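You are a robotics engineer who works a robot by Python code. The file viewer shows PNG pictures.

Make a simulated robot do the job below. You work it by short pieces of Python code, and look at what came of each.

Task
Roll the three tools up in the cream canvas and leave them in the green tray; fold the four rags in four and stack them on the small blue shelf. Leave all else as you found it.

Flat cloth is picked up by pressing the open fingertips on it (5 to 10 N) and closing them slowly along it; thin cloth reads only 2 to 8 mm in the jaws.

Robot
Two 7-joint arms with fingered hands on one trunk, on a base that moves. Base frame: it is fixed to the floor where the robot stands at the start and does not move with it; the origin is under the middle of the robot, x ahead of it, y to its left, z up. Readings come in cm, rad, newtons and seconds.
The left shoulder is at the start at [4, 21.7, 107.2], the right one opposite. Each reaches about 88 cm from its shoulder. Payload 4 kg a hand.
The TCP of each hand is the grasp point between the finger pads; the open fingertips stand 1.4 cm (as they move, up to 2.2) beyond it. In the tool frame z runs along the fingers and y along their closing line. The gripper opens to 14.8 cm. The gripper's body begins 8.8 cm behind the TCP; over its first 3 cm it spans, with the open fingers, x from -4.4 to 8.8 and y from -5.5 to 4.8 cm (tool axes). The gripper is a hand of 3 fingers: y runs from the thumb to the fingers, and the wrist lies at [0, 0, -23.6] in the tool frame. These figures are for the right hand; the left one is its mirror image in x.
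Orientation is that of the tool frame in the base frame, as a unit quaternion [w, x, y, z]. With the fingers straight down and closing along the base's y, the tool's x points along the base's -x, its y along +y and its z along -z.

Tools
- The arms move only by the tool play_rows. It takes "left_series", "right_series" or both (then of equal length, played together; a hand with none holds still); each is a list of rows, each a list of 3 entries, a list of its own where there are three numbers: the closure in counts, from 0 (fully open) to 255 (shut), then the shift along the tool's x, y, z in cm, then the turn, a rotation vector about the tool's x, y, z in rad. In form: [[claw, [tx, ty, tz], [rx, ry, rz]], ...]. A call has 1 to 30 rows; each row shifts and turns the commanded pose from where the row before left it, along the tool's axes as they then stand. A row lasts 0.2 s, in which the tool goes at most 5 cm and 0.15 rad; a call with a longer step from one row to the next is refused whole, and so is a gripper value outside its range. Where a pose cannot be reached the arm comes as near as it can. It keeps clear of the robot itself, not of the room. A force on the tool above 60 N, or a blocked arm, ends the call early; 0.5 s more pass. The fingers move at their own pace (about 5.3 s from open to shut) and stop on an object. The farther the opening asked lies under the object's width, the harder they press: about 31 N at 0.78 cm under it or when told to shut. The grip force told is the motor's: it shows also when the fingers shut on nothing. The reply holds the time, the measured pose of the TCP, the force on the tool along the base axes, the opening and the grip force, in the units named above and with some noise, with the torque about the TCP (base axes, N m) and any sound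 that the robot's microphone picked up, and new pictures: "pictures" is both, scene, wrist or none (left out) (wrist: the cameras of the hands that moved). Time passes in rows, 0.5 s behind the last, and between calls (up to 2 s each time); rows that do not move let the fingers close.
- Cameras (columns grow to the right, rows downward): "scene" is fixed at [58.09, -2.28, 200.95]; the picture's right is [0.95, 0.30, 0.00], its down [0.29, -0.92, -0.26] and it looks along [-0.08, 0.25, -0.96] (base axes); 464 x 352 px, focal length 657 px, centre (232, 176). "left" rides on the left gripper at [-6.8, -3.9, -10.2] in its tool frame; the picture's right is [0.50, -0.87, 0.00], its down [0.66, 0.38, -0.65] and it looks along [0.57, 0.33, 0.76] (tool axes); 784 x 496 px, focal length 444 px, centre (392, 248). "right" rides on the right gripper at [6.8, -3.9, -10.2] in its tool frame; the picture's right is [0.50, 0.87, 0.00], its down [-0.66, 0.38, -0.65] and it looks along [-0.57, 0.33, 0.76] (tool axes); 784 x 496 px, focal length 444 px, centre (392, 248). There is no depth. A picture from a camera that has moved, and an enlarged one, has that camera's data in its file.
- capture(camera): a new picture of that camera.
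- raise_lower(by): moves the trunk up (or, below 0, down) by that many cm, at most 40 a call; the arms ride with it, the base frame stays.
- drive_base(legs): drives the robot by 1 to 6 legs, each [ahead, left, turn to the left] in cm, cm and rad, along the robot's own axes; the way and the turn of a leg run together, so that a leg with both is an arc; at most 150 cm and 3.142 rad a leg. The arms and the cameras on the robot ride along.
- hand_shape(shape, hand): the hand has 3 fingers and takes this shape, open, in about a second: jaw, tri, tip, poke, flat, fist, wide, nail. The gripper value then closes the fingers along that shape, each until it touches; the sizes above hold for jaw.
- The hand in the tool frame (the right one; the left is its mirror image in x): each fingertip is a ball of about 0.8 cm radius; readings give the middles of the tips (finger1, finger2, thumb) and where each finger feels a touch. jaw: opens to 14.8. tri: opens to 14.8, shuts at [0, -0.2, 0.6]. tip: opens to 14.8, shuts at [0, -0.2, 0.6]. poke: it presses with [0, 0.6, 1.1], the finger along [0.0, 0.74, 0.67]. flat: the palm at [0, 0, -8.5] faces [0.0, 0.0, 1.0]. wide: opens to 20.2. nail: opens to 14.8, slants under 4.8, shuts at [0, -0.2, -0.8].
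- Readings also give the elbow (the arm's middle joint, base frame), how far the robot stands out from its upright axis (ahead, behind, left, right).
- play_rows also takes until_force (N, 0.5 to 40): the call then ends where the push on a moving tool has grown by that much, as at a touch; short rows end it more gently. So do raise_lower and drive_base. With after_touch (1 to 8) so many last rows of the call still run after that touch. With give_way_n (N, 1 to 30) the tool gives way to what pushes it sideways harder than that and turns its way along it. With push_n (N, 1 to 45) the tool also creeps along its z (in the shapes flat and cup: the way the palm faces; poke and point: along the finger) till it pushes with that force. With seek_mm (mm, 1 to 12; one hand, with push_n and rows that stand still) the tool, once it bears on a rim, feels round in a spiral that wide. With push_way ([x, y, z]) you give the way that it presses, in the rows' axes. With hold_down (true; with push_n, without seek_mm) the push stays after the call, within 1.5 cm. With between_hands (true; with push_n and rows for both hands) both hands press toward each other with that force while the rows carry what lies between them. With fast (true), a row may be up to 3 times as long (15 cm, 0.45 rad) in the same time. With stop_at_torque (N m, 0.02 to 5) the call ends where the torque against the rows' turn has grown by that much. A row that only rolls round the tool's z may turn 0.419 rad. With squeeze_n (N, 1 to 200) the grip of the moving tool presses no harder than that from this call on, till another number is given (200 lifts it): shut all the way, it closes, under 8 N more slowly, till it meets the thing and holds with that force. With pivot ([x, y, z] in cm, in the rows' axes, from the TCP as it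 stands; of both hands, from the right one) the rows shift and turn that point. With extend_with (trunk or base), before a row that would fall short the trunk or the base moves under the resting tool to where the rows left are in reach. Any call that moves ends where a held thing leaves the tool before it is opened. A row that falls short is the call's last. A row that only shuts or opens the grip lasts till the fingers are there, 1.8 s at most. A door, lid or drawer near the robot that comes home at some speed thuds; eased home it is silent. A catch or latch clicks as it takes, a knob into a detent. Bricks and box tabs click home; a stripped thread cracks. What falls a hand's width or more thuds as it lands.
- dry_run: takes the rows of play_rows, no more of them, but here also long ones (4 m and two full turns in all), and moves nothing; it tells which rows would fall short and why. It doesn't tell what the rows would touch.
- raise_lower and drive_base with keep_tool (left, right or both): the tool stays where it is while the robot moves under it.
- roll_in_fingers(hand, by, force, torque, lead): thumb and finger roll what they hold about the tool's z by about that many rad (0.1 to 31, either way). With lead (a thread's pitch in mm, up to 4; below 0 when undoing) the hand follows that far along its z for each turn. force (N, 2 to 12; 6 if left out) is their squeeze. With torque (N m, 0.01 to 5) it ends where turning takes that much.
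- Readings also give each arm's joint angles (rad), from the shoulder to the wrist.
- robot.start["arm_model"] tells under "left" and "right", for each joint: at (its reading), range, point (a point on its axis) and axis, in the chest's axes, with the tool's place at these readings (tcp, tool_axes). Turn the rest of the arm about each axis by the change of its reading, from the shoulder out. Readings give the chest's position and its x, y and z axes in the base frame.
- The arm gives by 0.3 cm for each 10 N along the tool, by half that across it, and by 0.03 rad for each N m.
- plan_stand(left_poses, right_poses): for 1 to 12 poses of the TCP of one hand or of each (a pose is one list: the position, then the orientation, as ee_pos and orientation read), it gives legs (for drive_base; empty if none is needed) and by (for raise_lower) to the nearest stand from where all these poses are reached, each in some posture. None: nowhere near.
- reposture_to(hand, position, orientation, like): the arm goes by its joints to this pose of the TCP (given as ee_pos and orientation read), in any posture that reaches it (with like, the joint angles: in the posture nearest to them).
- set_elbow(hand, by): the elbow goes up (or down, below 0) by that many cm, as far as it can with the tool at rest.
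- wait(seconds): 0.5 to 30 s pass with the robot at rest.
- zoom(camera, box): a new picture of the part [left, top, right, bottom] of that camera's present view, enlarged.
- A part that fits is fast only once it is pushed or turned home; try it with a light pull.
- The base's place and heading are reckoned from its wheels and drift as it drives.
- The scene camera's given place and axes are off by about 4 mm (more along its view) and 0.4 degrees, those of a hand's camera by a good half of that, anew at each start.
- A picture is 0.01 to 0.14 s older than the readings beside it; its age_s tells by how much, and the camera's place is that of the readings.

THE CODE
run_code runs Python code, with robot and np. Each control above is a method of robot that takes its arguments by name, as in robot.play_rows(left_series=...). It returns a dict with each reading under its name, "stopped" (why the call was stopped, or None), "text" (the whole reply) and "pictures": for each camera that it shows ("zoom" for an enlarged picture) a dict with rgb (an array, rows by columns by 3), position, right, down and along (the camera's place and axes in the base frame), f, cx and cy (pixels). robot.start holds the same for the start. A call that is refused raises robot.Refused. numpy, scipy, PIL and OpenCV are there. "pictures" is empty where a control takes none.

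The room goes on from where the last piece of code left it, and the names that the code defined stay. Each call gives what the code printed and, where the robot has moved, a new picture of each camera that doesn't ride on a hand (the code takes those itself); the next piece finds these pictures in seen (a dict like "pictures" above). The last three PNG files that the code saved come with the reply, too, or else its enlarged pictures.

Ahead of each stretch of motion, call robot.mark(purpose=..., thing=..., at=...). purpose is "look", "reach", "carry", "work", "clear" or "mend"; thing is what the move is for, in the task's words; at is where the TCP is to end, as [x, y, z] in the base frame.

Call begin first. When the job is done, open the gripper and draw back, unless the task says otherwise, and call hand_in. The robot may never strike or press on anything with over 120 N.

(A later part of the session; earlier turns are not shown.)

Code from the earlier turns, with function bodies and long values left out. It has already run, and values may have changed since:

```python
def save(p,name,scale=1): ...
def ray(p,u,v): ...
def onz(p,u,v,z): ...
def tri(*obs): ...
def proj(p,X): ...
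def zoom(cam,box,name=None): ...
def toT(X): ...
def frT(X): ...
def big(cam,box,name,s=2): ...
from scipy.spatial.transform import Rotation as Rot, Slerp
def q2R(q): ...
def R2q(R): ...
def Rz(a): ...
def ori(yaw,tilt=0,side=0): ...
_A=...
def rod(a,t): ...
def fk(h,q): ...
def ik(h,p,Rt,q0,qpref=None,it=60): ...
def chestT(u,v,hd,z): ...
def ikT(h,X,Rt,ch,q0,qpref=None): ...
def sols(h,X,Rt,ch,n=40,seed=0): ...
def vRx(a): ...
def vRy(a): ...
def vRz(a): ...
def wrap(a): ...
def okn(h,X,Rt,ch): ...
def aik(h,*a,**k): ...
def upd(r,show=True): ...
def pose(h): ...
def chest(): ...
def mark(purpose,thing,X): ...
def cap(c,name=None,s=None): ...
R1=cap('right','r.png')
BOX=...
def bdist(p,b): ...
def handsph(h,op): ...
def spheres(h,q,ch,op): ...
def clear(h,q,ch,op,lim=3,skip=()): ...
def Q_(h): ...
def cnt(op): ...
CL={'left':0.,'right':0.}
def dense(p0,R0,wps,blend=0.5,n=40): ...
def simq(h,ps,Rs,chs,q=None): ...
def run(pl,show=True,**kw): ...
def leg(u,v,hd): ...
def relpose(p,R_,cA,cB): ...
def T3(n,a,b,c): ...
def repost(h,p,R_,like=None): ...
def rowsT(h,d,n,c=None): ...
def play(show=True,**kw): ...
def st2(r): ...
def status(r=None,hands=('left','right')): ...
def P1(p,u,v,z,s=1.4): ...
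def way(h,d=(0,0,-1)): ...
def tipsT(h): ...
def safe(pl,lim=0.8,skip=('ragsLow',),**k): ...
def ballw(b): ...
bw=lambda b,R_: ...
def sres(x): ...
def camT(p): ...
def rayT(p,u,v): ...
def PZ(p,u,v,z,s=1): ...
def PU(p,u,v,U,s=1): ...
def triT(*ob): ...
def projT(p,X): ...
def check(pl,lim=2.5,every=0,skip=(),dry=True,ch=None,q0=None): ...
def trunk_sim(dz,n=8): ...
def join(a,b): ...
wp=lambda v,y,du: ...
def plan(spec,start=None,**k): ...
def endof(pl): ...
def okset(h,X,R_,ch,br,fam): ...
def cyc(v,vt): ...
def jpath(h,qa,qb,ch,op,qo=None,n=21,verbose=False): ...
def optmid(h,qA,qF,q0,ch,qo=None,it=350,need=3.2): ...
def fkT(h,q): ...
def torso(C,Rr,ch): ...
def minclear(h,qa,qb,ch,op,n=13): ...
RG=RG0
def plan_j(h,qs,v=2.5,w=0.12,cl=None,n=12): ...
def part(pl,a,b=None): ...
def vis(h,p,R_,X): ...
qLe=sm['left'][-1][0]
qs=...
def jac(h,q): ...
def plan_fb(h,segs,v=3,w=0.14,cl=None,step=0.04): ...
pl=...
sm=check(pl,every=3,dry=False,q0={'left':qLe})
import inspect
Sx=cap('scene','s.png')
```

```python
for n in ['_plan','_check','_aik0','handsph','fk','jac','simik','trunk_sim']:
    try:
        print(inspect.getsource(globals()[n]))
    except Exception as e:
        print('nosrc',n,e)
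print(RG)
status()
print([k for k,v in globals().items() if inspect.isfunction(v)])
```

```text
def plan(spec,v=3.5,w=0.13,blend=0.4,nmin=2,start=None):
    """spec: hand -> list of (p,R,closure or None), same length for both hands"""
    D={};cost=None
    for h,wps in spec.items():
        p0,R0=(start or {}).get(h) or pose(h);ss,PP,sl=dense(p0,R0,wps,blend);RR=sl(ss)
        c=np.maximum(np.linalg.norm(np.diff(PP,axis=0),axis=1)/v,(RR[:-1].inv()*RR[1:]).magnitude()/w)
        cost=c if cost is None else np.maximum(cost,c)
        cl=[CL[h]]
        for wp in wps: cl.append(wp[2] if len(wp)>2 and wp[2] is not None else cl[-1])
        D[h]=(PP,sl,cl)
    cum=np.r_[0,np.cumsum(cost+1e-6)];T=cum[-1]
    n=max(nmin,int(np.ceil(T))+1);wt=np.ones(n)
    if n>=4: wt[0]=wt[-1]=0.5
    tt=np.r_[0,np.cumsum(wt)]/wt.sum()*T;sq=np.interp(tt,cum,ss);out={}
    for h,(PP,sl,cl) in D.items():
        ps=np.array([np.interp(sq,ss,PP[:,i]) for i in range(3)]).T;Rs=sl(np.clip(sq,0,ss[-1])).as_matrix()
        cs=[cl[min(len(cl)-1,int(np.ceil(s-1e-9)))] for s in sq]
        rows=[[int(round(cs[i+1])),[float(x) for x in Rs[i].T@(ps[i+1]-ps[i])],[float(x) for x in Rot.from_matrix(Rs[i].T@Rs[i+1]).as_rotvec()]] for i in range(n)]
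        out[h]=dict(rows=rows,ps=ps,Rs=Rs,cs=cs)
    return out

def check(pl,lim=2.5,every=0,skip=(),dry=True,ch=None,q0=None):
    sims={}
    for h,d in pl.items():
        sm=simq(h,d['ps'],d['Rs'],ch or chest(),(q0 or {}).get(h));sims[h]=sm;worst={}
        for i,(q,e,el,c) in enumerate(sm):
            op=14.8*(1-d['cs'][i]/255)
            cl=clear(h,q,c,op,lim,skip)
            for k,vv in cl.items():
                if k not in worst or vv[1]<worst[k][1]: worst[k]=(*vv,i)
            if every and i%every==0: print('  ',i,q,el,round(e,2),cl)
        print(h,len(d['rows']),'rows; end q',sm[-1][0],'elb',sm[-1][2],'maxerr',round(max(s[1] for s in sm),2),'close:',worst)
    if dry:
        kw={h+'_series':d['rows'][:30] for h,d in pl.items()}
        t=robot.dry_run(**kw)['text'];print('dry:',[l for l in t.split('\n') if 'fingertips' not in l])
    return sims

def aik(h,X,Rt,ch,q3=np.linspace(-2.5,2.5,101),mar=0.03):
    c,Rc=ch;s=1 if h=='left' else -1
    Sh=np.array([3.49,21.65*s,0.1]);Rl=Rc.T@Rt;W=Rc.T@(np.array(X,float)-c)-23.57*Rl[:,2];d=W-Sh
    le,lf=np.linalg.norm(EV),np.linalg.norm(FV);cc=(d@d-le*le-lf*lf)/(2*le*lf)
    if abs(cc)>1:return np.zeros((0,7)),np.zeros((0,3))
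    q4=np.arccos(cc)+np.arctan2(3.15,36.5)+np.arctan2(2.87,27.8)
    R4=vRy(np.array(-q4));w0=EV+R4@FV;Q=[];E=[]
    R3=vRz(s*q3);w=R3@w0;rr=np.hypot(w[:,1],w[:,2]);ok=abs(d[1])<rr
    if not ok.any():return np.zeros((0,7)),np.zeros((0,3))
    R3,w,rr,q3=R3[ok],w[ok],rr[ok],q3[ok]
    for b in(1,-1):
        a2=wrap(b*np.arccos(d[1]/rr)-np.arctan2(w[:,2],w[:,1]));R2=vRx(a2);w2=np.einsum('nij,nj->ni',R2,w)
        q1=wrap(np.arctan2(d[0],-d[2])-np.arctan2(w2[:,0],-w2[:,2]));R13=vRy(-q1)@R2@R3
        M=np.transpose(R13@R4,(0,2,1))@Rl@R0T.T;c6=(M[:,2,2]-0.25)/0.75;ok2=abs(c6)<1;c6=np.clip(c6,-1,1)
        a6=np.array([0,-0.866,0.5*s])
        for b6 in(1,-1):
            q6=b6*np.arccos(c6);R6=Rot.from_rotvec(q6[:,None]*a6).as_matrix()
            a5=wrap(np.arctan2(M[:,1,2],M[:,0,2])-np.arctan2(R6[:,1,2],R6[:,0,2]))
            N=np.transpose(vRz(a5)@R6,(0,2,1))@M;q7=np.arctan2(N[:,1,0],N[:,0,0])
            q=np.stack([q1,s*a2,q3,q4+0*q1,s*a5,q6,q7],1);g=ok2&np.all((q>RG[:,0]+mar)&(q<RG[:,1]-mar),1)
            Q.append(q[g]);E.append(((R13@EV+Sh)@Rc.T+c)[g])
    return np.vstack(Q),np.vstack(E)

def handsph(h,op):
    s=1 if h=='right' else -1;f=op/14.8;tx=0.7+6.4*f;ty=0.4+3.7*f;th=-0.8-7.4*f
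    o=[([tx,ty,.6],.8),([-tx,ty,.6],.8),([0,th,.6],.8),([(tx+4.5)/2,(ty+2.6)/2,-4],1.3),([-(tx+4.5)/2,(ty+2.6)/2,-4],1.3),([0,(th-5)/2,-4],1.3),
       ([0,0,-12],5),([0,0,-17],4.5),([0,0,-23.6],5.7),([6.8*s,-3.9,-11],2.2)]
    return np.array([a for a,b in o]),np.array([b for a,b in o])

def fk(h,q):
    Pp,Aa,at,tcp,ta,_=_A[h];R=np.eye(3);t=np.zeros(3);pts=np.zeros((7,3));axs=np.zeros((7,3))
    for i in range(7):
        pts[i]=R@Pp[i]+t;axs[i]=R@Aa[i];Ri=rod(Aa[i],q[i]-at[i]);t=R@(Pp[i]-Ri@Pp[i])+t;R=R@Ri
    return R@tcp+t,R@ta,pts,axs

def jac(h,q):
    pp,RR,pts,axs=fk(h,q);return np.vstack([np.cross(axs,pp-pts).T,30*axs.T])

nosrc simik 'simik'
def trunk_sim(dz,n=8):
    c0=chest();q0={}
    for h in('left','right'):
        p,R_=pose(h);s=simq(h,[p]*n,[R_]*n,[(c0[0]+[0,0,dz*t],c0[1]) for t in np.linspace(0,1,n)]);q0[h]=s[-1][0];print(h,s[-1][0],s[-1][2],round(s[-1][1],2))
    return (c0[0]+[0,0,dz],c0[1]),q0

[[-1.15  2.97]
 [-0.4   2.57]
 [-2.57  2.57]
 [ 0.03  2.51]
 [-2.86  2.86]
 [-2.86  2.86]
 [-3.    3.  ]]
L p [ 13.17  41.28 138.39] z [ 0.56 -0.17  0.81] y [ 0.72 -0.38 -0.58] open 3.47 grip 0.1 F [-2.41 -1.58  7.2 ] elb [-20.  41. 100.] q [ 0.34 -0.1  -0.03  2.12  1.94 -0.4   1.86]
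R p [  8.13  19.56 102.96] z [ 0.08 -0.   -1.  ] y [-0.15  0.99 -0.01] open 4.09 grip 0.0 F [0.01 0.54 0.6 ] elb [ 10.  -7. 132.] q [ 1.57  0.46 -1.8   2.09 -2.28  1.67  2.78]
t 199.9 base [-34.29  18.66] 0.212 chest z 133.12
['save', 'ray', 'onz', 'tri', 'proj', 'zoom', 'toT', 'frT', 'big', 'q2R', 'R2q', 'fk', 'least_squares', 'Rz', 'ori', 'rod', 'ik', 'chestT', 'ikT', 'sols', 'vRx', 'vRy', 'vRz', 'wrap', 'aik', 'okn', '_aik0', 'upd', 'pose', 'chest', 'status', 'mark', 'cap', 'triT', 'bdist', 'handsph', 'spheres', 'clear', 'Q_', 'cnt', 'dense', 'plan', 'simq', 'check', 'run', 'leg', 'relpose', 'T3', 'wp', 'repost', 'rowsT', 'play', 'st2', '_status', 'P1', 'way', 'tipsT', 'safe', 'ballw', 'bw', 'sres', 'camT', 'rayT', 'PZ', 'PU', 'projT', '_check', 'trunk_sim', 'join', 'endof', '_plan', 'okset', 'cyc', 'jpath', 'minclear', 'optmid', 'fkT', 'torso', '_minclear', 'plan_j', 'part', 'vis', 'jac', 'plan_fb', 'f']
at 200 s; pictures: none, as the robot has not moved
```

```python
print('scene cam',toT(Sx['position']))
ch=chest()
def showsols(h,X,R_,n=7):
    Q,E=aik(h,X,R_,ch,q3=np.linspace(-2.5,2.5,26),mar=0.05)
    g=(Q[:,0]<2.4)&(Q[:,1]<1.7)
    for q,e in zip(Q[g],E[g]):
        if q[5]<0: print('   ',q.round(2),e.round(0))
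print('R rail');showsols('right',(30.5,33,124.3),ori(180,55))
print('L rail');showsols('left',(30.5,52.5,124.3),ori(0,55))
print('R table');showsols('right',(12,32,83.7),ori(180,35))
print('L table');showsols('left',(12,51.5,83.7),ori(0,35))
```

```text
scene cam [ 12.39  -2.09 200.95]
R rail
    [ 2.28 -0.19 -2.5   1.54  1.6  -1.02 -0.81] [  0.  13. 154.]
    [ 2.17 -0.07 -2.3   1.54  1.55 -1.26 -0.81] [  4.  10. 152.]
    [ 2.04  0.03 -2.1   1.54  1.51 -1.48 -0.82] [  6.   8. 148.]
    [ 1.91  0.09 -1.9   1.54  1.46 -1.69 -0.84] [  8.   6. 144.]
    [ 1.77  0.12 -1.7   1.54  1.41 -1.88 -0.87] [ 10.   5. 140.]
    [ 1.63  0.12 -1.5   1.54  1.35 -2.05 -0.91] [ 10.   5. 135.]
    [ 1.49  0.1  -1.3   1.54  1.27 -2.2  -0.97] [ 10.   6. 131.]
    [ 1.35  0.05 -1.1   1.54  1.16 -2.32 -1.07] [  9.   7. 127.]
    [ 1.23 -0.04 -0.9   1.54  0.99 -2.39 -1.22] [  7.  10. 123.]
    [ 1.11 -0.15 -0.7   1.54  0.75 -2.38 -1.45] [  5.  13. 119.]
    [ 1.01 -0.29 -0.5   1.54  0.44 -2.28 -1.73] [  2.  17. 117.]
L rail
    [ 2.22  0.51 -2.5   1.68  1.   -0.51  1.7 ] [-11.  63. 151.]
    [ 2.12  0.6  -2.3   1.68  1.11 -0.66  1.54] [-12.  65. 148.]
    [ 2.01  0.67 -2.1   1.68  1.17 -0.8   1.43] [-12.  67. 144.]
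    [ 1.88  0.71 -1.9   1.68  1.2  -0.92  1.36] [-12.  68. 141.]
    [ 1.76  0.73 -1.7   1.68  1.21 -1.05  1.3 ] [-12.  69. 138.]
    [ 1.63  0.73 -1.5   1.68  1.22 -1.16  1.24] [-11.  69. 135.]
    [ 1.5   0.72 -1.3   1.68  1.22 -1.28  1.19] [-11.  69. 132.]
    [ 1.37  0.68 -1.1   1.68  1.21 -1.4   1.14] [-10.  68. 129.]
    [ 1.26  0.62 -0.9   1.68  1.2  -1.53  1.08] [-10.  66. 125.]
    [ 1.15  0.54 -0.7   1.68  1.18 -1.66  1.01] [ -9.  64. 122.]
    [ 1.06  0.42 -0.5   1.68  1.14 -1.79  0.93] [ -8.  61. 119.]
    [ 1.    0.28 -0.3   1.68  1.07 -1.93  0.83] [ -6.  57. 117.]
    [ 0.97  0.12 -0.1   1.68  0.98 -2.04  0.69] [ -5.  52. 115.]
    [ 0.97 -0.05  0.1   1.68  0.85 -2.11  0.51] [ -4.  46. 115.]
    [ 1.   -0.21  0.3   1.68  0.68 -2.12  0.31] [ -3.  41. 116.]
R table
    [ 1.41 -0.23 -2.5   1.52  1.18 -1.32 -0.27] [  5.  16. 125.]
    [ 1.29 -0.11 -2.3   1.52  1.13 -1.5  -0.37] [  6.  12. 121.]
    [ 1.17 -0.02 -2.1   1.52  1.06 -1.65 -0.47] [  5.   9. 117.]
    [ 1.03  0.04 -1.9   1.52  0.98 -1.77 -0.59] [  4.   7. 113.]
    [ 0.89  0.08 -1.7   1.52  0.88 -1.86 -0.72] [  2.   5. 110.]
    [ 0.75  0.08 -1.5   1.52  0.76 -1.91 -0.87] [ -2.   4. 106.]
    [ 0.61  0.06 -1.3   1.52  0.61 -1.93 -1.04] [ -5.   4. 104.]
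    [ 0.47  0.   -1.1   1.52  0.44 -1.9  -1.24] [ -9.   5. 101.]
    [ 0.34 -0.08 -0.9   1.52  0.25 -1.84 -1.46] [-14.   7. 100.]
    [ 0.22 -0.19 -0.7   1.52  0.04 -1.72 -1.71] [-18.  10.  99.]
    [ 0.12 -0.33 -0.5   1.52 -0.17 -1.57 -1.96] [-22.  13. 100.]
L table
    [ 1.43  0.57 -2.5   1.75  0.31 -0.82  2.29] [ -9.  65. 126.]
    [ 1.33  0.67 -2.3   1.75  0.4  -0.85  2.06] [-11.  67. 124.]
    [ 1.21  0.73 -2.1   1.75  0.47 -0.88  1.87] [-14.  69. 121.]
    [ 1.08  0.77 -1.9   1.75  0.53 -0.92  1.7 ] [-16.  69. 119.]
    [ 0.95  0.8  -1.7   1.75  0.58 -0.97  1.55] [-18.  69. 117.]
    [ 0.81  0.8  -1.5   1.75  0.62 -1.01  1.42] [-20.  69. 114.]
    [ 0.68  0.78 -1.3   1.75  0.65 -1.06  1.29] [-22.  68. 112.]
    [ 0.55  0.75 -1.1   1.75  0.68 -1.12  1.16] [-24.  67. 109.]
    [ 0.43  0.69 -0.9   1.75  0.7  -1.18  1.02] [-26.  65. 107.]
    [ 0.32  0.6  -0.7   1.75  0.71 -1.25  0.88] [-27.  62. 104.]
    [ 0.23  0.49 -0.5   1.75  0.71 -1.33  0.72] [-28.  59. 102.]
    [ 0.17  0.35 -0.3   1.75  0.7  -1.4   0.54] [-29.  54. 100.]
    [ 0.13  0.18 -0.1   1.75  0.67 -1.48  0.35] [-29.  49.  98.]
    [ 0.13 -0.    0.1   1.75  0.62 -1.54  0.14] [-28.  43.  97.]
    [ 0.17 -0.17  0.3   1.75  0.56 -1.58 -0.08] [-25.  38.  98.]
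    [ 0.23 -0.33  0.5   1.75  0.49 -1.59 -0.29] [-22.  33. 100.]
at 200 s; pictures: none, as the robot has not moved
```

```python
def rng_(h,X,R_,br):
    Q,E=aik(h,X,R_,ch,q3=np.linspace(-2.5,2.5,101),mar=0.05)
    g=(Q[:,0]<2.6)&(Q[:,1]<1.7)&(Q[:,5]*br>0)
    if not g.any(): return None
    Q=Q[g];E=E[g];return 'q3 %.1f..%.1f n%d  q5 %.1f..%.1f q7 %.1f..%.1f'%(Q[:,2].min(),Q[:,2].max(),len(Q),Q[:,4].min(),Q[:,4].max(),Q[:,6].min(),Q[:,6].max())
for nm,X,R_ in [('red',(30.5,33,124.3),ori(180,55)),('red40',(30.5,33,124.3),ori(180,40)),('yel',(30.5,7,124.3),ori(180,55)),('pull',(15,33,124),ori(180,55)),('grey',(38,35,143),ori(180,60)),('purple',(38,7,143),ori(180,60)),('tab',(12,32,83.7),ori(180,35)),('pinch90',(19,31,83.7),ori(90,0)),('pinch270',(19,31,83.7),ori(270,0)),('end90',(19,53,85),ori(90,0)),('shelf90',(33,-20,98),ori(90,0)),('shelf270',(33,-20,98),ori(270,0)),('shelf180',(27,-14,98),ori(180,30))]:
    print(nm,'| +',rng_('right',X,R_,1),'| -',rng_('right',X,R_,-1))
```

```text
red | + q3 -2.5..-0.4 n31  q5 -2.8..2.8 q7 -0.3..1.8 | - q3 -2.5..-0.4 n42  q5 0.4..1.6 q7 -1.8..-0.8
red40 | + q3 -2.5..-0.4 n35  q5 -2.8..2.8 q7 -0.5..1.3 | - q3 -2.5..-0.4 n44  q5 0.7..2.1 q7 -1.6..-1.1
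yel | + q3 -2.5..0.3 n34  q5 -2.8..2.8 q7 -1.2..1.7 | - q3 -2.5..0.3 n57  q5 0.4..1.3 q7 -2.7..-0.8
pull | + q3 -2.4..-1.5 n12  q5 -2.8..2.8 q7 0.8..2.2 | - q3 -2.4..-1.5 n17  q5 1.7..2.0 q7 -0.4..0.0
grey | + q3 -2.5..-0.4 n33  q5 -2.8..2.8 q7 -0.1..1.0 | - q3 -2.5..-0.4 n44  q5 0.4..2.1 q7 -1.9..-1.4
purple | + q3 -2.5..0.5 n47  q5 -2.8..2.8 q7 -1.1..1.2 | - q3 -2.5..0.5 n61  q5 0.1..1.6 q7 -2.8..-1.5
tab | + q3 -2.5..-0.5 n27  q5 -2.8..2.8 q7 0.3..2.1 | - q3 -2.5..-0.5 n41  q5 -0.2..1.2 q7 -2.0..-0.3
pinch90 | + q3 -2.5..-0.1 n37  q5 -2.8..2.8 q7 1.5..2.4 | - q3 -2.5..-0.1 n48  q5 0.5..2.4 q7 -0.4..-0.0
pinch270 | + q3 -2.5..-0.1 n37  q5 -2.8..2.8 q7 -1.7..-0.7 | - q3 -2.5..-0.1 n11  q5 0.5..2.4 q7 2.8..2.9
end90 | + None | - None
shelf90 | + q3 -2.5..2.5 n89  q5 -2.8..2.8 q7 0.3..1.2 | - q3 -2.5..2.5 n101  q5 -2.1..2.7 q7 -1.8..-0.9
shelf270 | + q3 -2.5..2.5 n89  q5 -2.8..2.8 q7 -2.8..-2.0 | - q3 -2.5..2.5 n101  q5 -2.1..2.7 q7 1.3..2.2
shelf180 | + q3 -2.5..2.5 n87  q5 -2.8..2.8 q7 -2.3..1.2 | - q3 -2.5..2.5 n95  q5 -0.7..1.2 q7 -2.9..2.9
at 200 s; pictures: none, as the robot has not moved
```

```python
import time
def follow(h,q,vias,step=0.08):
    out=[q.copy()]
    for d in vias:
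        d=np.array(d,float);n=int(np.abs(d).max()/step)+1
        for i in range(n):
            J=jac(h,q);q=q+J.T@np.linalg.solve(J@J.T+1e-3*np.eye(6),J@d)/n;out.append(q)
    return out
def finish(h,q,X,R_,n=10):
    p0,R0=fkT(h,q);rv=Rot.from_matrix(R_@R0.T).as_rotvec();out=[];c,Rc=ch
    for t in np.linspace(0,1,n+1)[1:]:
        p=p0+(np.array(X)-p0)*t;Rr=Rot.from_rotvec(rv*t).as_matrix()@R0
        pl_=Rc.T@(p-c);Rl=Rc.T@Rr
        for k in range(2):
            pp,RR,pts,axs=fk(h,q);J=np.vstack([np.cross(axs,pp-pts).T,30*axs.T]);e=np.r_[pl_-pp,30*Rot.from_matrix(Rl@RR.T).as_rotvec()]
            q=q+J.T@np.linalg.solve(J@J.T+1e-2*np.eye(6),e)
        out.append(q)
    return out
def pathcost(h,qs,So,qF=None,need=3,verbose=False):
    L=0;pen=0;prev=None;mc=(99,);
    for i,q in enumerate(qs):
        if i%2 and i!=len(qs)-1: continue
        C,Rr,N,p,R_=spheres(h,q,ch,4)
        if prev is not None: L+=max(np.linalg.norm(p-prev[0])/3.5,np.arccos(np.clip((np.trace(prev[1].T@R_)-1)/2,-1,1))/0.14)+0.3*np.linalg.norm(p-prev[0])/3.5
        prev=(p,R_)
        for n_,b in BOX.items():
            d=bdist(C,b)-Rr;m=d.min();nd=need if not(n_=='ragsLow' and i>len(qs)-5) else -9
            if m<nd: pen+=(nd-m)
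            if m<mc[0] and nd>0: mc=(round(m,1),n_,N[d.argmin()],i)
        t=torso(C[:13],Rr[:13],ch).min()
        if t<4: pen+=4-t
        for S_ in So:
            aa=(np.linalg.norm(C[:,None]-S_[0][None],axis=2)-Rr[:,None]-S_[1][None]).min()
            if aa<3.5: pen+=3.5-aa
        pen+=20*(np.maximum(0,RG[:,0]+0.12-q).sum()+np.maximum(0,q-RG[:,1]+0.12).sum())
    e=0 if qF is None else np.linalg.norm(qs[-1]-qF)
    if verbose: print('L',round(L,1),'pen',round(pen,1),'e',round(e,2),mc,qs[-1])
    return L+2*pen+25*max(0,e-0.3)
XR=np.array([25.6,33,127.7]);RRr=ori(180,55);XL=np.array([25.6,52.5,127.7]);RLl=ori(0,55)
Q,E=aik('right',XR,RRr,ch);g=(Q[:,5]<0)&(abs(Q[:,2]+1.85)<0.03)&(Q[:,1]<1.5);qFR=Q[g][0];print(qFR)
Q,E=aik('left',XL,RLl,ch);g=(Q[:,5]<0)&(abs(Q[:,2]-0.1)<0.03)&(Q[:,1]<1.5);qFL=Q[g][0];print(qFL,E[g])
SoL=[spheres('left',qFL,ch,4)]
q0=Q_('right')
def evalR(x,verbose=False):
    qs=follow('right',q0,x.reshape(3,7));qs+=finish('right',qs[-1],XR,RRr)
    return pathcost('right',qs,SoL,qFR,verbose=verbose),qs
x0=np.array([[0,0.3,0,-0.1,1.2,-1.1,-0.9],[0.1,0,0,0,0.6,-1.3,-0.4],[0.2,-0.4,0,-0.1,1.9,-0.6,-1.7]]).ravel()
t=time.time();c,qs=evalR(x0,True);print(time.time()-t)
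for q in qs[::4]: p,R_=fkT('right',q);print(q,p,R_[:,2])
```

```text
[ 2.    0.09 -1.85  1.69  1.61 -1.84 -0.7 ]
[ 0.99 -0.02  0.1   1.87  1.12 -2.46  0.79] [[ -3.58  47.46 115.56]]
L 57.0 pen 134.5 e 4.42 (np.float64(6.6), 'ragsUp', 'tip', 67) [ 1.38 -1.27  1.05  1.69  1.47  1.13 -0.52]
0.026874542236328125
[ 1.57  0.46 -1.8   2.09 -2.28  1.67  2.78] [  7.79  19.4  103.22] [ 0.09  0.   -1.  ]
[ 1.49  0.55 -1.7   2.06 -2.06  1.52  2.49] [  5.01  20.78 103.49] [-0.12  0.16 -0.98]
[ 1.4   0.63 -1.57  2.04 -1.84  1.37  2.22] [  3.26  22.77 105.4 ] [-0.28  0.36 -0.89]
[ 1.29  0.71 -1.43  2.01 -1.64  1.22  1.97] [  3.12  24.8  108.74] [-0.36  0.57 -0.74]
[ 1.17  0.76 -1.27  1.99 -1.45  1.08  1.75] [  4.81  26.22 113.09] [-0.35  0.76 -0.54]
[ 1.1   0.74 -1.13  1.99 -1.41  0.88  1.67] [  7.76  29.54 118.41] [-0.23  0.91 -0.36]
[ 1.03  0.7  -0.99  1.99 -1.39  0.68  1.61] [ 10.86  31.39 124.53] [-0.11  0.98 -0.14]
[ 0.97  0.65 -0.86  1.99 -1.38  0.49  1.55] [ 13.93  31.59 131.02] [0.02 0.99 0.1 ]
[ 0.92  0.59 -0.74  1.99 -1.4   0.3   1.51] [ 16.76  30.1  137.46] [0.13 0.93 0.33]
[ 0.87  0.47 -0.61  1.97 -1.34  0.29  1.37] [ 16.46  29.91 142.38] [0.12 0.86 0.5 ]
[ 0.85  0.32 -0.49  1.96 -1.27  0.33  1.22] [ 15.23  29.87 146.8 ] [0.07 0.77 0.63]
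[ 0.83  0.16 -0.37  1.94 -1.22  0.37  1.07] [ 14.08  29.14 151.02] [0.03 0.66 0.75]
[ 0.83 -0.01 -0.27  1.92 -1.17  0.41  0.94] [ 13.07  27.8  154.88] [0.01 0.52 0.85]
[ 0.84 -0.18 -0.17  1.91 -1.13  0.45  0.8 ] [ 12.28  25.96 158.26] [-0.    0.36  0.93]
[ 0.86 -0.35 -0.06  1.89 -1.08  0.48  0.68] [ 11.76  23.8  161.03] [0.01 0.19 0.98]
[ 0.86 -1.03  0.37  1.39 -0.65  1.22 -0.03] [ 15.84  26.16 151.46] [ 0.29 -0.56  0.78]
[ 1.2  -1.26  0.75  1.27  0.27  1.31 -0.05] [ 21.41  30.06 137.87] [ 0.76 -0.64 -0.12]
at 200 s; pictures: none, as the robot has not moved
```

```python
from scipy.optimize import least_squares as LSQ
from scipy.sparse import lil_matrix
def vfk(h,Q):
    Pp,Aa,at,tcp,ta,_=_A[h];n=len(Q);R=np.tile(np.eye(3),(n,1,1));t=np.zeros((n,3));pts=np.zeros((n,7,3));axs=np.zeros((n,7,3))
    for i in range(7):
        pts[:,i]=R@Pp[i]+t;axs[:,i]=R@Aa[i];Ri=Rot.from_rotvec((Q[:,i]-at[i])[:,None]*Aa[i]).as_matrix()
        t=np.einsum('nij,nj->ni',R,Pp[i]-Ri@Pp[i])+t;R=R@Ri
    return R@tcp+t,R@ta,pts,axs
def vnull(h,Q):
    p,R,pts,axs=vfk(h,Q);J=np.concatenate([np.cross(axs,p[:,None]-pts),30*axs],2).transpose(0,2,1)
    n=np.stack([(-1)**k*np.linalg.det(np.delete(J,k,2)/30) for k in range(7)],1)
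    return n/np.linalg.norm(n,axis=1,keepdims=True)
def vsph(h,Q,ch,op=4):
    c,Rc=ch;p,R,pts,_=vfk(h,Q);p=p@Rc.T+c;R=Rc@R;pts=pts@Rc.T+c;hp,hr=handsph(h,op)
    C=[np.einsum('nij,kj->nki',R,hp)+p[:,None]];Rr=list(hr)
    for t in(.25,.5,.75): C.append((pts[:,3]*(1-t)+pts[:,5]*t)[:,None]);Rr.append(4.8)
    C.append(pts[:,3][:,None]);Rr.append(7.3)
    for t in(0,.33,.66): C.append((pts[:,1]*(1-t)+pts[:,3]*t)[:,None]);Rr.append(6)
    return np.concatenate(C,1),np.array(Rr),p,R
def vb(C,b):
    lo,hi=np.array(b[0],float),np.array(b[1],float);d=np.maximum(lo-C,C-hi)
    return np.linalg.norm(np.maximum(d,0),axis=-1)+np.minimum(d.max(-1),0)
def trajopt(h,Qi,other=None,need=3.0,wn=60,nfev=60,needs={},ch=None):
    ch=ch or chest();qa,qb=Qi[0],Qi[-1];N=len(Qi)-1
    def res(x):
        Q=np.vstack([qa,x.reshape(-1,7),qb]);C,Rr,p,R=vsph(h,Q,ch);dQ=np.diff(Q,axis=0)
        r=[wn*np.sum(vnull(h,(Q[1:]+Q[:-1])/2)*dQ,1)[:,None],np.diff(p,axis=0)/3.5,Rot.from_matrix(R[1:]@R[:-1].transpose(0,2,1)).as_rotvec()/0.14,dQ/0.35]
        pen=[np.maximum(0,needs.get(k,need)-(vb(C,b)-Rr).min(1)) for k,b in BOX.items()]
        pen.append(np.maximum(0,4-(vb((C[:,:14]-ch[0])@ch[1],([-7,-8,-80],[10,8,-26]))-8-Rr[:14]).min(1)))
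        if other is not None: pen.append(np.maximum(0,3.5-(np.linalg.norm(C[:,:,None]-other[0][:,None],axis=3)-Rr[:,None]-other[1][None]).min((1,2))))
        pen.append(20*(np.maximum(0,RG[:,0]+0.15-Q).sum(1)+np.maximum(0,Q-RG[:,1]+0.15).sum(1)))
        r.append(1.5*np.array(pen).T[1:]);return np.hstack(r).ravel()
    x0=Qi[1:-1].ravel();m=len(res(x0))//N;Sp=lil_matrix((m*N,7*(N-1)),dtype=int)
    for i in range(N): Sp[m*i:m*i+m,max(0,7*(i-1)):min(7*(N-1),7*(i+1))]=1
    from scipy.optimize._numdiff import approx_derivative,group_columns
    gr=group_columns(Sp);jf=lambda x:approx_derivative(res,x,method='2-point',sparsity=(Sp,gr)).toarray()
    s=LSQ(res,x0,jac=jf,max_nfev=nfev);Q=np.vstack([qa,s.x.reshape(-1,7),qb]);r=s.fun.reshape(N,m)
    print(h,'cost',round(s.cost,1),'null',np.abs(r[:,0]).sum().round(2)/wn,'len',np.linalg.norm(r[:,1:4],axis=1).sum().round(1)*3.5,'rot',np.linalg.norm(r[:,4:7],axis=1).sum().round(1)*.14,'pen',r[:,14:].max(0).round(1))
    return Q
def lin_q(qs,N):
    qs=np.array(qs,float);s=np.r_[0,np.cumsum(np.linalg.norm(np.diff(qs,axis=0),axis=1))];t=np.linspace(0,s[-1],N+1)
    return np.array([np.interp(t,s,qs[:,i]) for i in range(7)]).T
N=32
t=time.time()
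QL=lin_q([Q_('left'),qFL],N)
for w in(10,60): QL=trajopt('left',QL,wn=w,needs={'ragsLow':2,'wallL':3},nfev=30)
print(time.time()-t)
oL=vsph('left',QL,ch)
res_={}
for nm,mid in [('a',[]),('b',[[1.6,0.7,-1.8,2.1,-0.6,0.9,1.2],[1.6,0.7,-1.8,2.1,-0.4,-0.7,1.0]])]:
    Q=lin_q([Q_('right')]+mid+[qFR],N)
    for w in(10,60): Q=trajopt('right',Q,other=oL[:2],wn=w,needs={'ragsLow':2},nfev=30)
    res_[nm]=Q;print(time.time()-t)
```

```text
left cost 13.9 null 0.9259999999999999 len 29.75 rot 3.5000000000000004 pen [0.  0.  0.  0.  0.  0.  0.  0.  0.1 0. ]
left cost 15.4 null 0.025666666666666667 len 31.150000000000002 rot 3.766 pen [0.  0.  0.  0.  0.  0.  0.  0.  0.2 0. ]
1.9384052753448486
right cost 18.3 null 0.304 len 44.1 rot 3.2340000000000004 pen [0. 0. 0. 0. 0. 0. 0. 0. 0. 0. 0.]
right cost 18.5 null 0.008666666666666666 len 44.449999999999996 rot 3.2760000000000002 pen [0. 0. 0. 0. 0. 0. 0. 0. 0. 0. 0.]
3.6090517044067383
right cost 18.4 null 0.273 len 43.75 rot 3.248 pen [0. 0. 0. 0. 0. 0. 0. 0. 0. 0. 0.]
right cost 18.5 null 0.008666666666666666 len 44.449999999999996 rot 3.2760000000000002 pen [0. 0. 0. 0. 0. 0. 0. 0. 0. 0. 0.]
5.7393574714660645
at 200 s; pictures: none, as the robot has not moved
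```

```python
QR=res_['a'];oR=vsph('right',QR,ch)
for i in range(0,N+1,2): print(i,QR[i],oR[2][i].round(0),oR[3][i][:,2].round(1),'| L',QL[i],oL[2][i].round(0),oL[0][i][13].round(0))
def plan_q(D,cl={}):
    out={}
    for h,Q in D.items():
        _,_,ps,Rs=vsph(h,Q,chest());p0,R0=pose(h);n=len(Q)-1;w=np.linspace(1,0,n+1)
        ps=ps+w[:,None]*(p0-ps[0]);dr=Rot.from_matrix(R0@Rs[0].T).as_rotvec();Rs=Rot.from_rotvec(w[:,None]*dr).as_matrix()@Rs
        cs=[CL[h]]+[cl.get(h,CL[h])]*n
        rows=[[int(round(cs[i+1])),[float(x) for x in Rs[i].T@(ps[i+1]-ps[i])],[float(x) for x in Rot.from_matrix(Rs[i].T@Rs[i+1]).as_rotvec()]] for i in range(n)]
        out[h]=dict(rows=rows,ps=ps,Rs=Rs,cs=cs);print(h,'max step',max(np.linalg.norm(r[1]) for r in rows).round(2),max(np.linalg.norm(r[2]) for r in rows).round(3))
    return out
pl=plan_q({'left':QL,'right':QR},{'left':cnt(4.2),'right':cnt(4.2)})
sims=check(pl,every=4)
```

```text
0 [ 1.57  0.46 -1.8   2.09 -2.28  1.67  2.78] [  8.  19. 103.] [ 0.1  0.  -1. ] | L [ 0.34 -0.1  -0.03  2.12  1.94 -0.4   1.86] [ 13.  41. 139.] [-20.  40. 100.]
2 [ 1.54  0.6  -1.79  2.11 -2.33  1.48  2.61] [ 11.  19. 103.] [ 0.2  0.2 -1. ] | L [ 0.46  0.03  0.04  1.99  2.09 -0.64  1.76] [ 15.  43. 139.] [-17.  46. 102.]
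4 [ 1.49  0.73 -1.76  2.1  -2.34  1.25  2.42] [ 14.  18. 103.] [ 0.2  0.3 -0.9] | L [ 0.5  -0.01  0.11  1.86  2.22 -0.86  1.51] [ 16.  42. 138.] [-15.  45. 103.]
6 [ 1.43  0.84 -1.73  2.06 -2.28  0.99  2.22] [ 16.  18. 103.] [ 0.2  0.5 -0.8] | L [ 0.54 -0.05  0.15  1.77  2.27 -1.02  1.27] [ 18.  41. 137.] [-14.  44. 103.]
8 [ 1.36  0.91 -1.71  1.99 -2.15  0.7   1.98] [ 19.  18. 103.] [ 0.3  0.6 -0.7] | L [ 0.56 -0.07  0.18  1.71  2.25 -1.13  1.07] [ 19.  40. 136.] [-13.  44. 104.]
10 [ 1.3   0.96 -1.73  1.91 -1.96  0.4   1.71] [ 20.  17. 104.] [ 0.3  0.8 -0.6] | L [ 0.58 -0.09  0.19  1.69  2.18 -1.19  0.89] [ 20.  39. 134.] [-13.  43. 104.]
12 [ 1.26  0.96 -1.77  1.85 -1.69  0.11  1.41] [ 22.  18. 104.] [ 0.3  0.8 -0.5] | L [ 0.58 -0.1   0.21  1.69  2.07 -1.22  0.74] [ 21.  39. 133.] [-12.  43. 104.]
14 [ 1.26  0.94 -1.86  1.83 -1.37 -0.17  1.07] [ 22.  18. 104.] [ 0.4  0.9 -0.3] | L [ 0.59 -0.1   0.21  1.73  1.93 -1.23  0.63] [ 22.  39. 132.] [-12.  43. 105.]
16 [ 1.3   0.89 -1.98  1.88 -1.   -0.45  0.74] [ 23.  20. 105.] [ 0.5  0.8 -0.2] | L [ 0.59 -0.1   0.21  1.77  1.77 -1.24  0.54] [ 24.  39. 131.] [-12.  43. 105.]
18 [ 1.35  0.82 -2.06  1.97 -0.63 -0.74  0.45] [ 23.  21. 106.] [ 0.6  0.8 -0.2] | L [ 0.58 -0.1   0.21  1.83  1.6  -1.25  0.47] [ 24.  40. 130.] [-12.  43. 104.]
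20 [ 1.41  0.72 -2.09  2.06 -0.28 -1.04  0.23] [ 23.  23. 108.] [ 0.7  0.7 -0.2] | L [ 0.58 -0.09  0.2   1.89  1.42 -1.27  0.44] [ 25.  41. 129.] [-13.  43. 104.]
22 [ 1.47  0.61 -2.07  2.13  0.07 -1.33  0.07] [ 23.  25. 111.] [ 0.8  0.6 -0.2] | L [ 0.58 -0.09  0.19  1.96  1.23 -1.32  0.44] [ 25.  43. 128.] [-13.  43. 104.]
24 [ 1.56  0.49 -2.02  2.16  0.43 -1.58 -0.03] [ 23.  27. 114.] [ 0.8  0.5 -0.3] | L [ 0.59 -0.09  0.15  2.03  1.05 -1.42  0.48] [ 25.  44. 127.] [-12.  43. 105.]
26 [ 1.67  0.37 -1.96  2.13  0.79 -1.75 -0.11] [ 23.  29. 117.] [ 0.9  0.4 -0.4] | L [ 0.64 -0.08  0.11  2.07  0.91 -1.59  0.55] [ 25.  46. 127.] [-11.  44. 106.]
28 [ 1.81  0.26 -1.92  2.05  1.12 -1.82 -0.22] [ 23.  31. 121.] [ 0.9  0.2 -0.4] | L [ 0.73 -0.05  0.07  2.06  0.87 -1.83  0.64] [ 26.  48. 127.] [ -9.  45. 108.]
30 [ 1.93  0.17 -1.89  1.9   1.4  -1.82 -0.43] [ 24.  32. 125.] [ 0.8  0.1 -0.5] | L [ 0.86 -0.03  0.06  1.98  0.95 -2.13  0.72] [ 26.  50. 127.] [ -6.  46. 112.]
32 [ 2.    0.09 -1.85  1.69  1.61 -1.84 -0.7 ] [ 26.  33. 128.] [ 0.8  0.  -0.6] | L [ 0.99 -0.02  0.1   1.87  1.12 -2.46  0.79] [ 26.  52. 128.] [ -4.  47. 116.]
left max step 2.17 0.187
right max step 2.13 0.123
   0 [ 0.34 -0.11 -0.01  2.1   1.96 -0.42  1.85] [-19.58  40.14 100.01] 0.02 {}
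   4 [ 0.51 -0.02  0.12  1.84  2.23 -0.88  1.5 ] [-15.03  45.   102.78] 0.0 {}
   8 [ 0.57 -0.08  0.19  1.69  2.26 -1.15  1.06] [-12.95  43.46 104.09] 0.0 {}
   12 [ 0.59 -0.1   0.22  1.68  2.07 -1.23  0.74] [-12.21  42.75 104.61] 0.0 {}
   16 [ 0.59 -0.11  0.22  1.76  1.77 -1.25  0.53] [-12.17  42.68 104.64] 0.0 {}
   20 [ 0.58 -0.09  0.21  1.88  1.43 -1.27  0.43] [-12.54  43.07 104.37] 0.0 {}
   24 [ 0.59 -0.09  0.15  2.02  1.05 -1.41  0.48] [-12.2   43.14 104.64] 0.0 {'ragsLow': ('tip', 1.8)}
   28 [ 0.73 -0.04  0.06  2.05  0.87 -1.83  0.65] [ -8.81  45.39 108.01] 0.0 {'ragsLow': ('tip', 2.0)}
   32 [ 0.98  0.    0.08  1.87  1.13 -2.45  0.81] [ -3.74  48.15 115.54] 0.0 {}
left 32 rows; end q [ 0.98  0.    0.08  1.87  1.13 -2.45  0.81] elb [ -3.74  48.15 115.54] maxerr 0.02 close: {'ragsLow': ('tip', 1.8, 24)}
   0 [ 1.57  0.46 -1.8   2.07 -2.27  1.67  2.77] [ 10.21  -7.42 132.34] 0.0 {}
   4 [ 1.49  0.72 -1.76  2.08 -2.33  1.25  2.41] [  7.26 -16.58 130.11] 0.0 {}
   8 [ 1.35  0.91 -1.7   1.97 -2.14  0.7   1.96] [  3.38 -22.53 127.33] 0.01 {}
   12 [ 1.26  0.96 -1.76  1.84 -1.64  0.12  1.35] [  1.62 -24.19 125.35] 0.02 {}
   16 [ 1.27  0.9  -1.94  1.87 -1.   -0.43  0.72] [  2.78 -22.46 124.72] 0.0 {}
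   20 [ 1.39  0.73 -2.07  2.05 -0.28 -1.03  0.21] [  6.48 -17.14 126.64] 0.0 {'ragsLow': ('tip', 2.2)}
   24 [ 1.54  0.5  -2.    2.16  0.43 -1.57 -0.05] [  9.85  -8.99 130.89] 0.0 {'ragsLow': ('tip', 2.4)}
   28 [ 1.79  0.27 -1.9   2.05  1.12 -1.84 -0.24] [ 10.1   -0.61 139.94] 0.0 {'ragsLow': ('tip', 2.0)}
   32 [ 1.99  0.09 -1.84  1.69  1.61 -1.86 -0.7 ] [  7.24   5.44 147.29] 0.0 {'ragsLow': ('tip', 2.5)}
right 32 rows; end q [ 1.99  0.09 -1.84  1.69  1.61 -1.86 -0.7 ] elb [  7.24   5.44 147.29] maxerr 0.02 close: {'ragsLow': ('tip', 1.9, 29)}
dry: ['every row is in reach']
arm-arm (5.4, 'cam', 'body', 30)
at 200 s; pictures: scene
```

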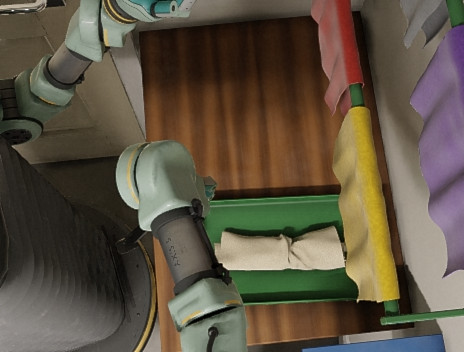

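```python
for px,py,z in [(667,330,110),(690,240,110),(650,190,110.5),(625,20,110.5),(715,595,109.5)]: print(PZ(Sx,px,py,z,2))
for px,py in [(712,167),(720,214),(782,600),(690,0)]: print('rail',PZ(Sx,px,py,125,2))
BOX['ragsLow']=([27,0,109],[34,60,121]);BOX['railLow']=([29,0,121],[32,60,125.5])
def plan_qq(D,cl={},v=3.2,w=0.135,start=None):
    spec={}
    for h,Q in D.items():
        _,_,ps,Rs=vsph(h,Q,chest());p0,R0=((start or {}).get(h) or pose(h))[:2];n=len(Q)-1;w_=np.linspace(1,0,n+1)
        ps=ps+w_[:,None]*(p0-ps[0]);dr=Rot.from_matrix(R0@Rs[0].T).as_rotvec();Rs=Rot.from_rotvec(w_[:,None]*dr).as_matrix()@Rs
        spec[h]=[(ps[i],Rs[i],cl.get(h)) for i in range(1,n+1)]
    return plan(spec,v=v,w=w,blend=0.5,start=start)
QL=trajopt('left',QL,wn=60,needs={'ragsLow':3,'railLow':2.2},nfev=30);oL=vsph('left',QL,ch)
QR=trajopt('right',QR,other=oL[:2],wn=60,needs={'ragsLow':3,'railLow':2.2},nfev=30)
pl=plan_qq({'left':QL,'right':QR},{'left':cnt(4.2),'right':cnt(4.2)})
sims=check(pl,every=0)
for i in range(0,len(pl['left']['ps']),2):
    p,R_=pl['left']['ps'][i],pl['left']['Rs'][i]
    print(i,p,[vis('left',p,R_,X) for X in [(38,57,143),(38,32,143),(38,28,143),(30.5,56,124.3),(30.5,30,124.3)]],sims['right'][i][0][5].round(2))
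```

```text
[ 29.7   23.27 110.  ]
[ 32.36  29.93 110.  ]
[ 29.9   33.94 110.5 ]
[ 29.94  48.04 110.5 ]
[ 30.36   4.31 109.5 ]
rail [ 31.16  29.28 125.  ]
rail [ 31.18  26.13 125.  ]
rail [ 31.07   2.56 125.  ]
rail [ 31.52  40.98 125.  ]
left cost 14.9 null 0.024666666666666667 len 29.050000000000004 rot 3.766 pen [0.  0.  0.  0.  0.  0.  0.  0.  0.  0.1 0. ]
right cost 18.6 null 0.008666666666666666 len 43.75 rot 3.2760000000000002 pen [0. 0. 0. 0. 0. 0. 0. 0. 0. 0. 0. 0.]
left 30 rows; end q [ 0.98  0.01  0.07  1.87  1.14 -2.45  0.82] elb [ -3.78  48.33 115.53] maxerr 0.02 close: {'railLow': ('tip', 2.0, 23)}
right 30 rows; end q [ 2.48 -0.27 -2.55  1.69 -1.92  0.91  1.89] elb [ -5.65  14.78 159.15] maxerr 32.76 close: {}
dry: ['right hand would fall short: row 20, 21, 22, 23, 24, 25, 26, 27, 28, 29, 30 (row 20: joint 5 at its end (1 is at the shoulder); short by 1.6 cm and 0.087 rad; another posture of the arm reaches the last pose; with extend_with the robot looks for a place from which the rows are in reach)']
arm-arm (4.6, 'cam', 'body', 28)
0 [ 13.17  41.28 138.39] [[-366, -684], [229, 218], [265, 273], [-5947, -1402], [-26, 624]] 1.67
2 [ 14.13  42.55 139.05] [[-513, -611], [264, 220], [306, 265], [-3242, 166], [115, 627]] 1.56
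4 [ 15.22  42.43 138.11] [[-514, -368], [321, 231], [369, 266], [-1632, 661], [273, 629]] 1.33
6 [ 16.3   41.94 136.82] [[-468, -154], [371, 226], [424, 250], [-921, 818], [406, 610]] 1.06
8 [ 17.44  41.25 135.42] [[-395, 29], [411, 206], [469, 218], [-503, 879], [522, 573]] 0.74
10 [ 18.66  40.47 134.06] [[-307, 179], [437, 173], [501, 173], [-222, 900], [621, 520]] 0.41
12 [ 19.87  39.99 132.72] [[-201, 292], [451, 129], [517, 113], [-3, 888], [706, 449]] 0.07
14 [ 20.99  40.06 131.36] [[-87, 365], [451, 72], [517, 37], [179, 845], [778, 353]] 0.15
16 [ 22.04  40.72 130.01] [[18, 400], [432, -1], [493, -60], [326, 781], [834, 225]] 0.34
18 [ 23.15  41.65 128.87] [[99, 416], [379, -86], [428, -176], [439, 715], [869, 62]] 0.65
20 [ 24.29  42.65 128.03] [[156, 424], [276, -177], [303, -309], [526, 649], [870, -145]] 1.18
22 [ 25.23  43.65 127.47] [[192, 428], [108, -263], [85, -452], [590, 581], [819, -414]] 1.73
24 [ 25.82  44.83 127.29] [[206, 440], [-151, -324], [-277, -595], [633, 507], [682, -779]] 1.52
26 [ 26.2   46.66 127.38] [[197, 476], [-542, -344], [-886, -725], [655, 431], [365, -1352]] 1.25
28 [ 26.12  49.54 127.69] [[178, 534], [-1055, -301], [-1768, -784], [649, 345], [-327, -2136]] 0.95
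30 [ 25.71  52.43 127.82] [[155, 585], [-1369, -192], [-2230, -631], [611, 276], [-960, -2283]] 0.91
at 200 s; pictures: scene
```

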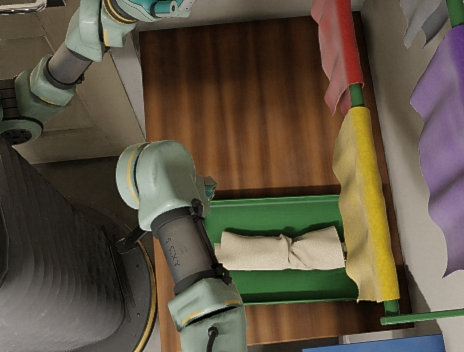

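```python
src=inspect.getsource(trajopt).replace("dQ/0.35]","dQ/0.35*(1+np.array([1,1,1,1,1,0,1])*7*np.exp(-((Q[1:,5]+Q[:-1,5])/2/0.33)**2)[:,None])]")
exec(src)
for w in (20,80): QR=trajopt('right',QR,other=oL[:2],wn=w,needs={'ragsLow':3,'railLow':2.2},nfev=40)
oR=vsph('right',QR,ch)
for i in range(0,N+1,2): print(i,QR[i],oR[2][i].round(0),oR[3][i][:,2].round(1),oR[0][i][13].round(0))
pl=plan_qq({'left':QL,'right':QR},{'left':cnt(4.2),'right':cnt(4.2)})
sims=check(pl,every=0)
print([s[0][5].round(2) for s in sims['right']])
```

```text
right cost 24.0 null 0.14650000000000002 len 52.85 rot 3.528 pen [0. 0. 0. 0. 0. 0. 0. 0. 0. 0. 0. 0.]
right cost 24.2 null 0.0095 len 55.65 rot 3.5000000000000004 pen [0. 0. 0. 0. 0. 0. 0. 0. 0. 0. 0. 0.]
0 [ 1.57  0.46 -1.8   2.09 -2.28  1.67  2.78] [  8.  19. 103.] [ 0.1  0.  -1. ] [ 10.  -8. 133.]
2 [ 1.56  0.72 -1.77  2.19 -2.27  1.46  2.54] [ 10.  16. 104.] [ 0.1  0.2 -1. ] [  7. -16. 132.]
4 [ 1.52  0.96 -1.73  2.21 -2.16  1.21  2.24] [ 11.  12. 105.] [ 0.1  0.4 -0.9] [  3. -24. 131.]
6 [ 1.46  1.16 -1.7   2.19 -1.93  0.96  1.88] [ 12.   9. 106.] [ 0.1  0.5 -0.8] [ -2. -29. 131.]
8 [ 1.37  1.31 -1.66  2.13 -1.61  0.73  1.44] [ 12.   6. 107.] [ 0.2  0.7 -0.7] [ -7. -33. 130.]
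10 [ 1.22  1.4  -1.63  2.14 -1.33  0.43  1.12] [ 13.   5. 107.] [ 0.3  0.8 -0.6] [-10. -34. 130.]
12 [ 1.13  1.4  -1.64  2.17 -1.31  0.08  1.1 ] [ 15.   6. 108.] [ 0.4  0.8 -0.4] [-10. -34. 129.]
14 [ 1.08  1.38 -1.66  2.18 -1.3  -0.23  1.09] [ 16.   6. 111.] [ 0.5  0.8 -0.2] [-10. -34. 128.]
16 [ 1.    1.31 -1.68  2.19 -1.18 -0.56  0.96] [ 17.   8. 111.] [ 0.6  0.8 -0.1] [ -9. -33. 126.]
18 [ 1.04  1.2  -1.72  2.25 -0.81 -0.75  0.56] [ 18.  11. 112.] [ 0.7  0.7 -0.1] [ -6. -31. 125.]
20 [ 1.17  1.08 -1.78  2.32 -0.4  -0.94  0.21] [ 19.  14. 114.] [ 0.7  0.7 -0.1] [ -2. -28. 125.]
22 [ 1.33  0.94 -1.82  2.36 -0.   -1.17 -0.02] [ 20.  18. 116.] [ 0.8  0.6 -0.2] [  2. -24. 127.]
24 [ 1.49  0.78 -1.82  2.36  0.38 -1.41 -0.16] [ 21.  21. 118.] [ 0.8  0.5 -0.3] [  6. -19. 130.]
26 [ 1.66  0.62 -1.82  2.32  0.76 -1.61 -0.24] [ 21.  24. 121.] [ 0.8  0.5 -0.4] [  9. -13. 135.]
28 [ 1.81  0.44 -1.82  2.17  1.09 -1.71 -0.34] [ 23.  27. 123.] [ 0.8  0.3 -0.5] [ 10.  -7. 141.]
30 [ 1.93  0.26 -1.84  1.96  1.37 -1.76 -0.49] [ 24.  30. 126.] [ 0.8  0.2 -0.5] [  9.  -1. 145.]
32 [ 2.    0.09 -1.85  1.69  1.61 -1.84 -0.7 ] [ 26.  33. 128.] [ 0.8  0.  -0.6] [  7.   6. 148.]
left 30 rows; end q [ 0.98  0.01  0.07  1.87  1.14 -2.45  0.82] elb [ -3.78  48.33 115.53] maxerr 0.02 close: {'railLow': ('tip', 2.0, 23)}
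right 30 rows; end q [ 1.97  0.09 -1.82  1.69  1.6  -1.88 -0.7 ] elb [  7.44   5.36 146.85] maxerr 0.02 close: {}
dry: ['every row is in reach']
arm-arm (6.3, 'cam', 'body', 29)
[np.float64(1.67), np.float64(1.63), np.float64(1.55), np.float64(1.43), np.float64(1.31), np.float64(1.17), np.float64(1.02), np.float64(0.89), np.float64(0.76), np.float64(0.62), np.float64(0.44), np.float64(0.23), np.float64(0.06), np.float64(-0.11), np.float64(-0.28), np.float64(-0.46), np.float64(-0.61), np.float64(-0.7), np.float64(-0.8), np.float64(-0.91), np.float64(-1.04), np.float64(-1.18), np.float64(-1.32), np.float64(-1.46), np.float64(-1.58), np.float64(-1.67), np.float64(-1.73), np.float64(-1.78), np.float64(-1.81), np.float64(-1.85), np.float64(-1.88)]
at 200 s; pictures: scene
```

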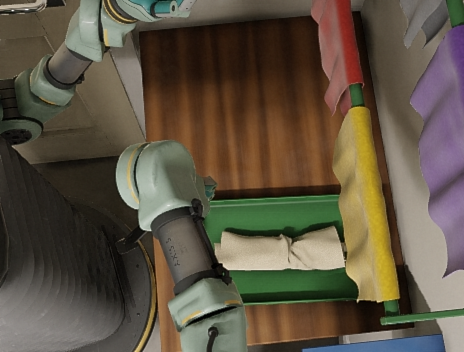

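```python
pics={k:v for k,v in globals().items() if isinstance(v,dict) and 'rgb' in v and 'position' in v}
pics['startR']=robot.start['pictures']['right'];pics['startL']=robot.start['pictures']['left']
for k,p in pics.items():
    if p['rgb'].shape[1]!=784: continue
    out=[]
    for X in [(-10,-38,130),(0,-32,128),(33,-20,96)]:
        d=frT(X)-np.array(p['position']);a=d@np.array(p['along'])
        if a>0:
            x=p['cx']+p['f']*(d@np.array(p['right']))/a;y=p['cy']+p['f']*(d@np.array(p['down']))/a
            out.append((int(x),int(y)) if 0<x<784 and 0<y<496 else None)
        else: out.append(None)
    if any(out): print(k,toT(p['position']).round(0),out)
save(pics['startR'],'r.png',1.4)
```

```text
R [-12.   8. 113.] [None, None, (18, 475)]
Zb [-12.   8. 113.] [None, None, (18, 475)]
R1 [-12.   8. 136.] [None, None, (131, 291)]
startR [-12.   8. 113.] [None, None, (18, 475)]
at 200 s; pictures: r.png
```

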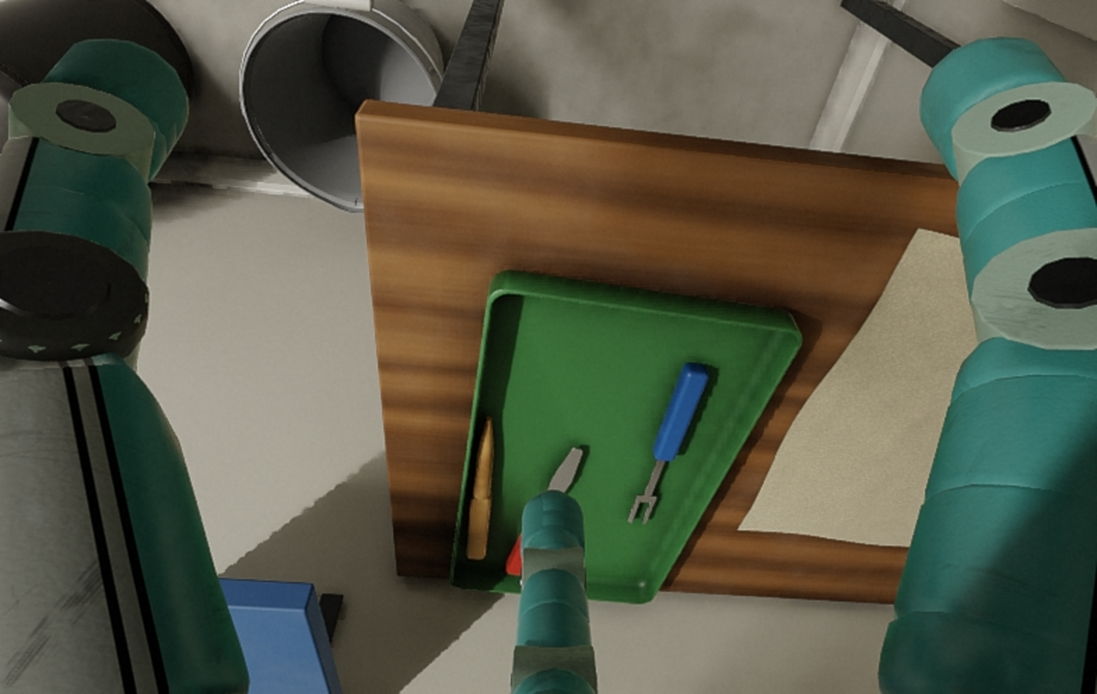

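```python
save(R1,'r.png',1.4)
print([ (X,projT(R1,X)) for X in [(-10,-38,0),(0,-32,0),(0,-32,100),(33,-20,96)]])
```

```text
[((-10, -38, 0), array([ 187.7 , -152.37])), ((0, -32, 0), array([220.51, -93.36])), ((0, -32, 100), array([-186.76,    0.2 ])), ((33, -20, 96), array([131.79, 291.34]))]
at 200 s; pictures: r.png
```

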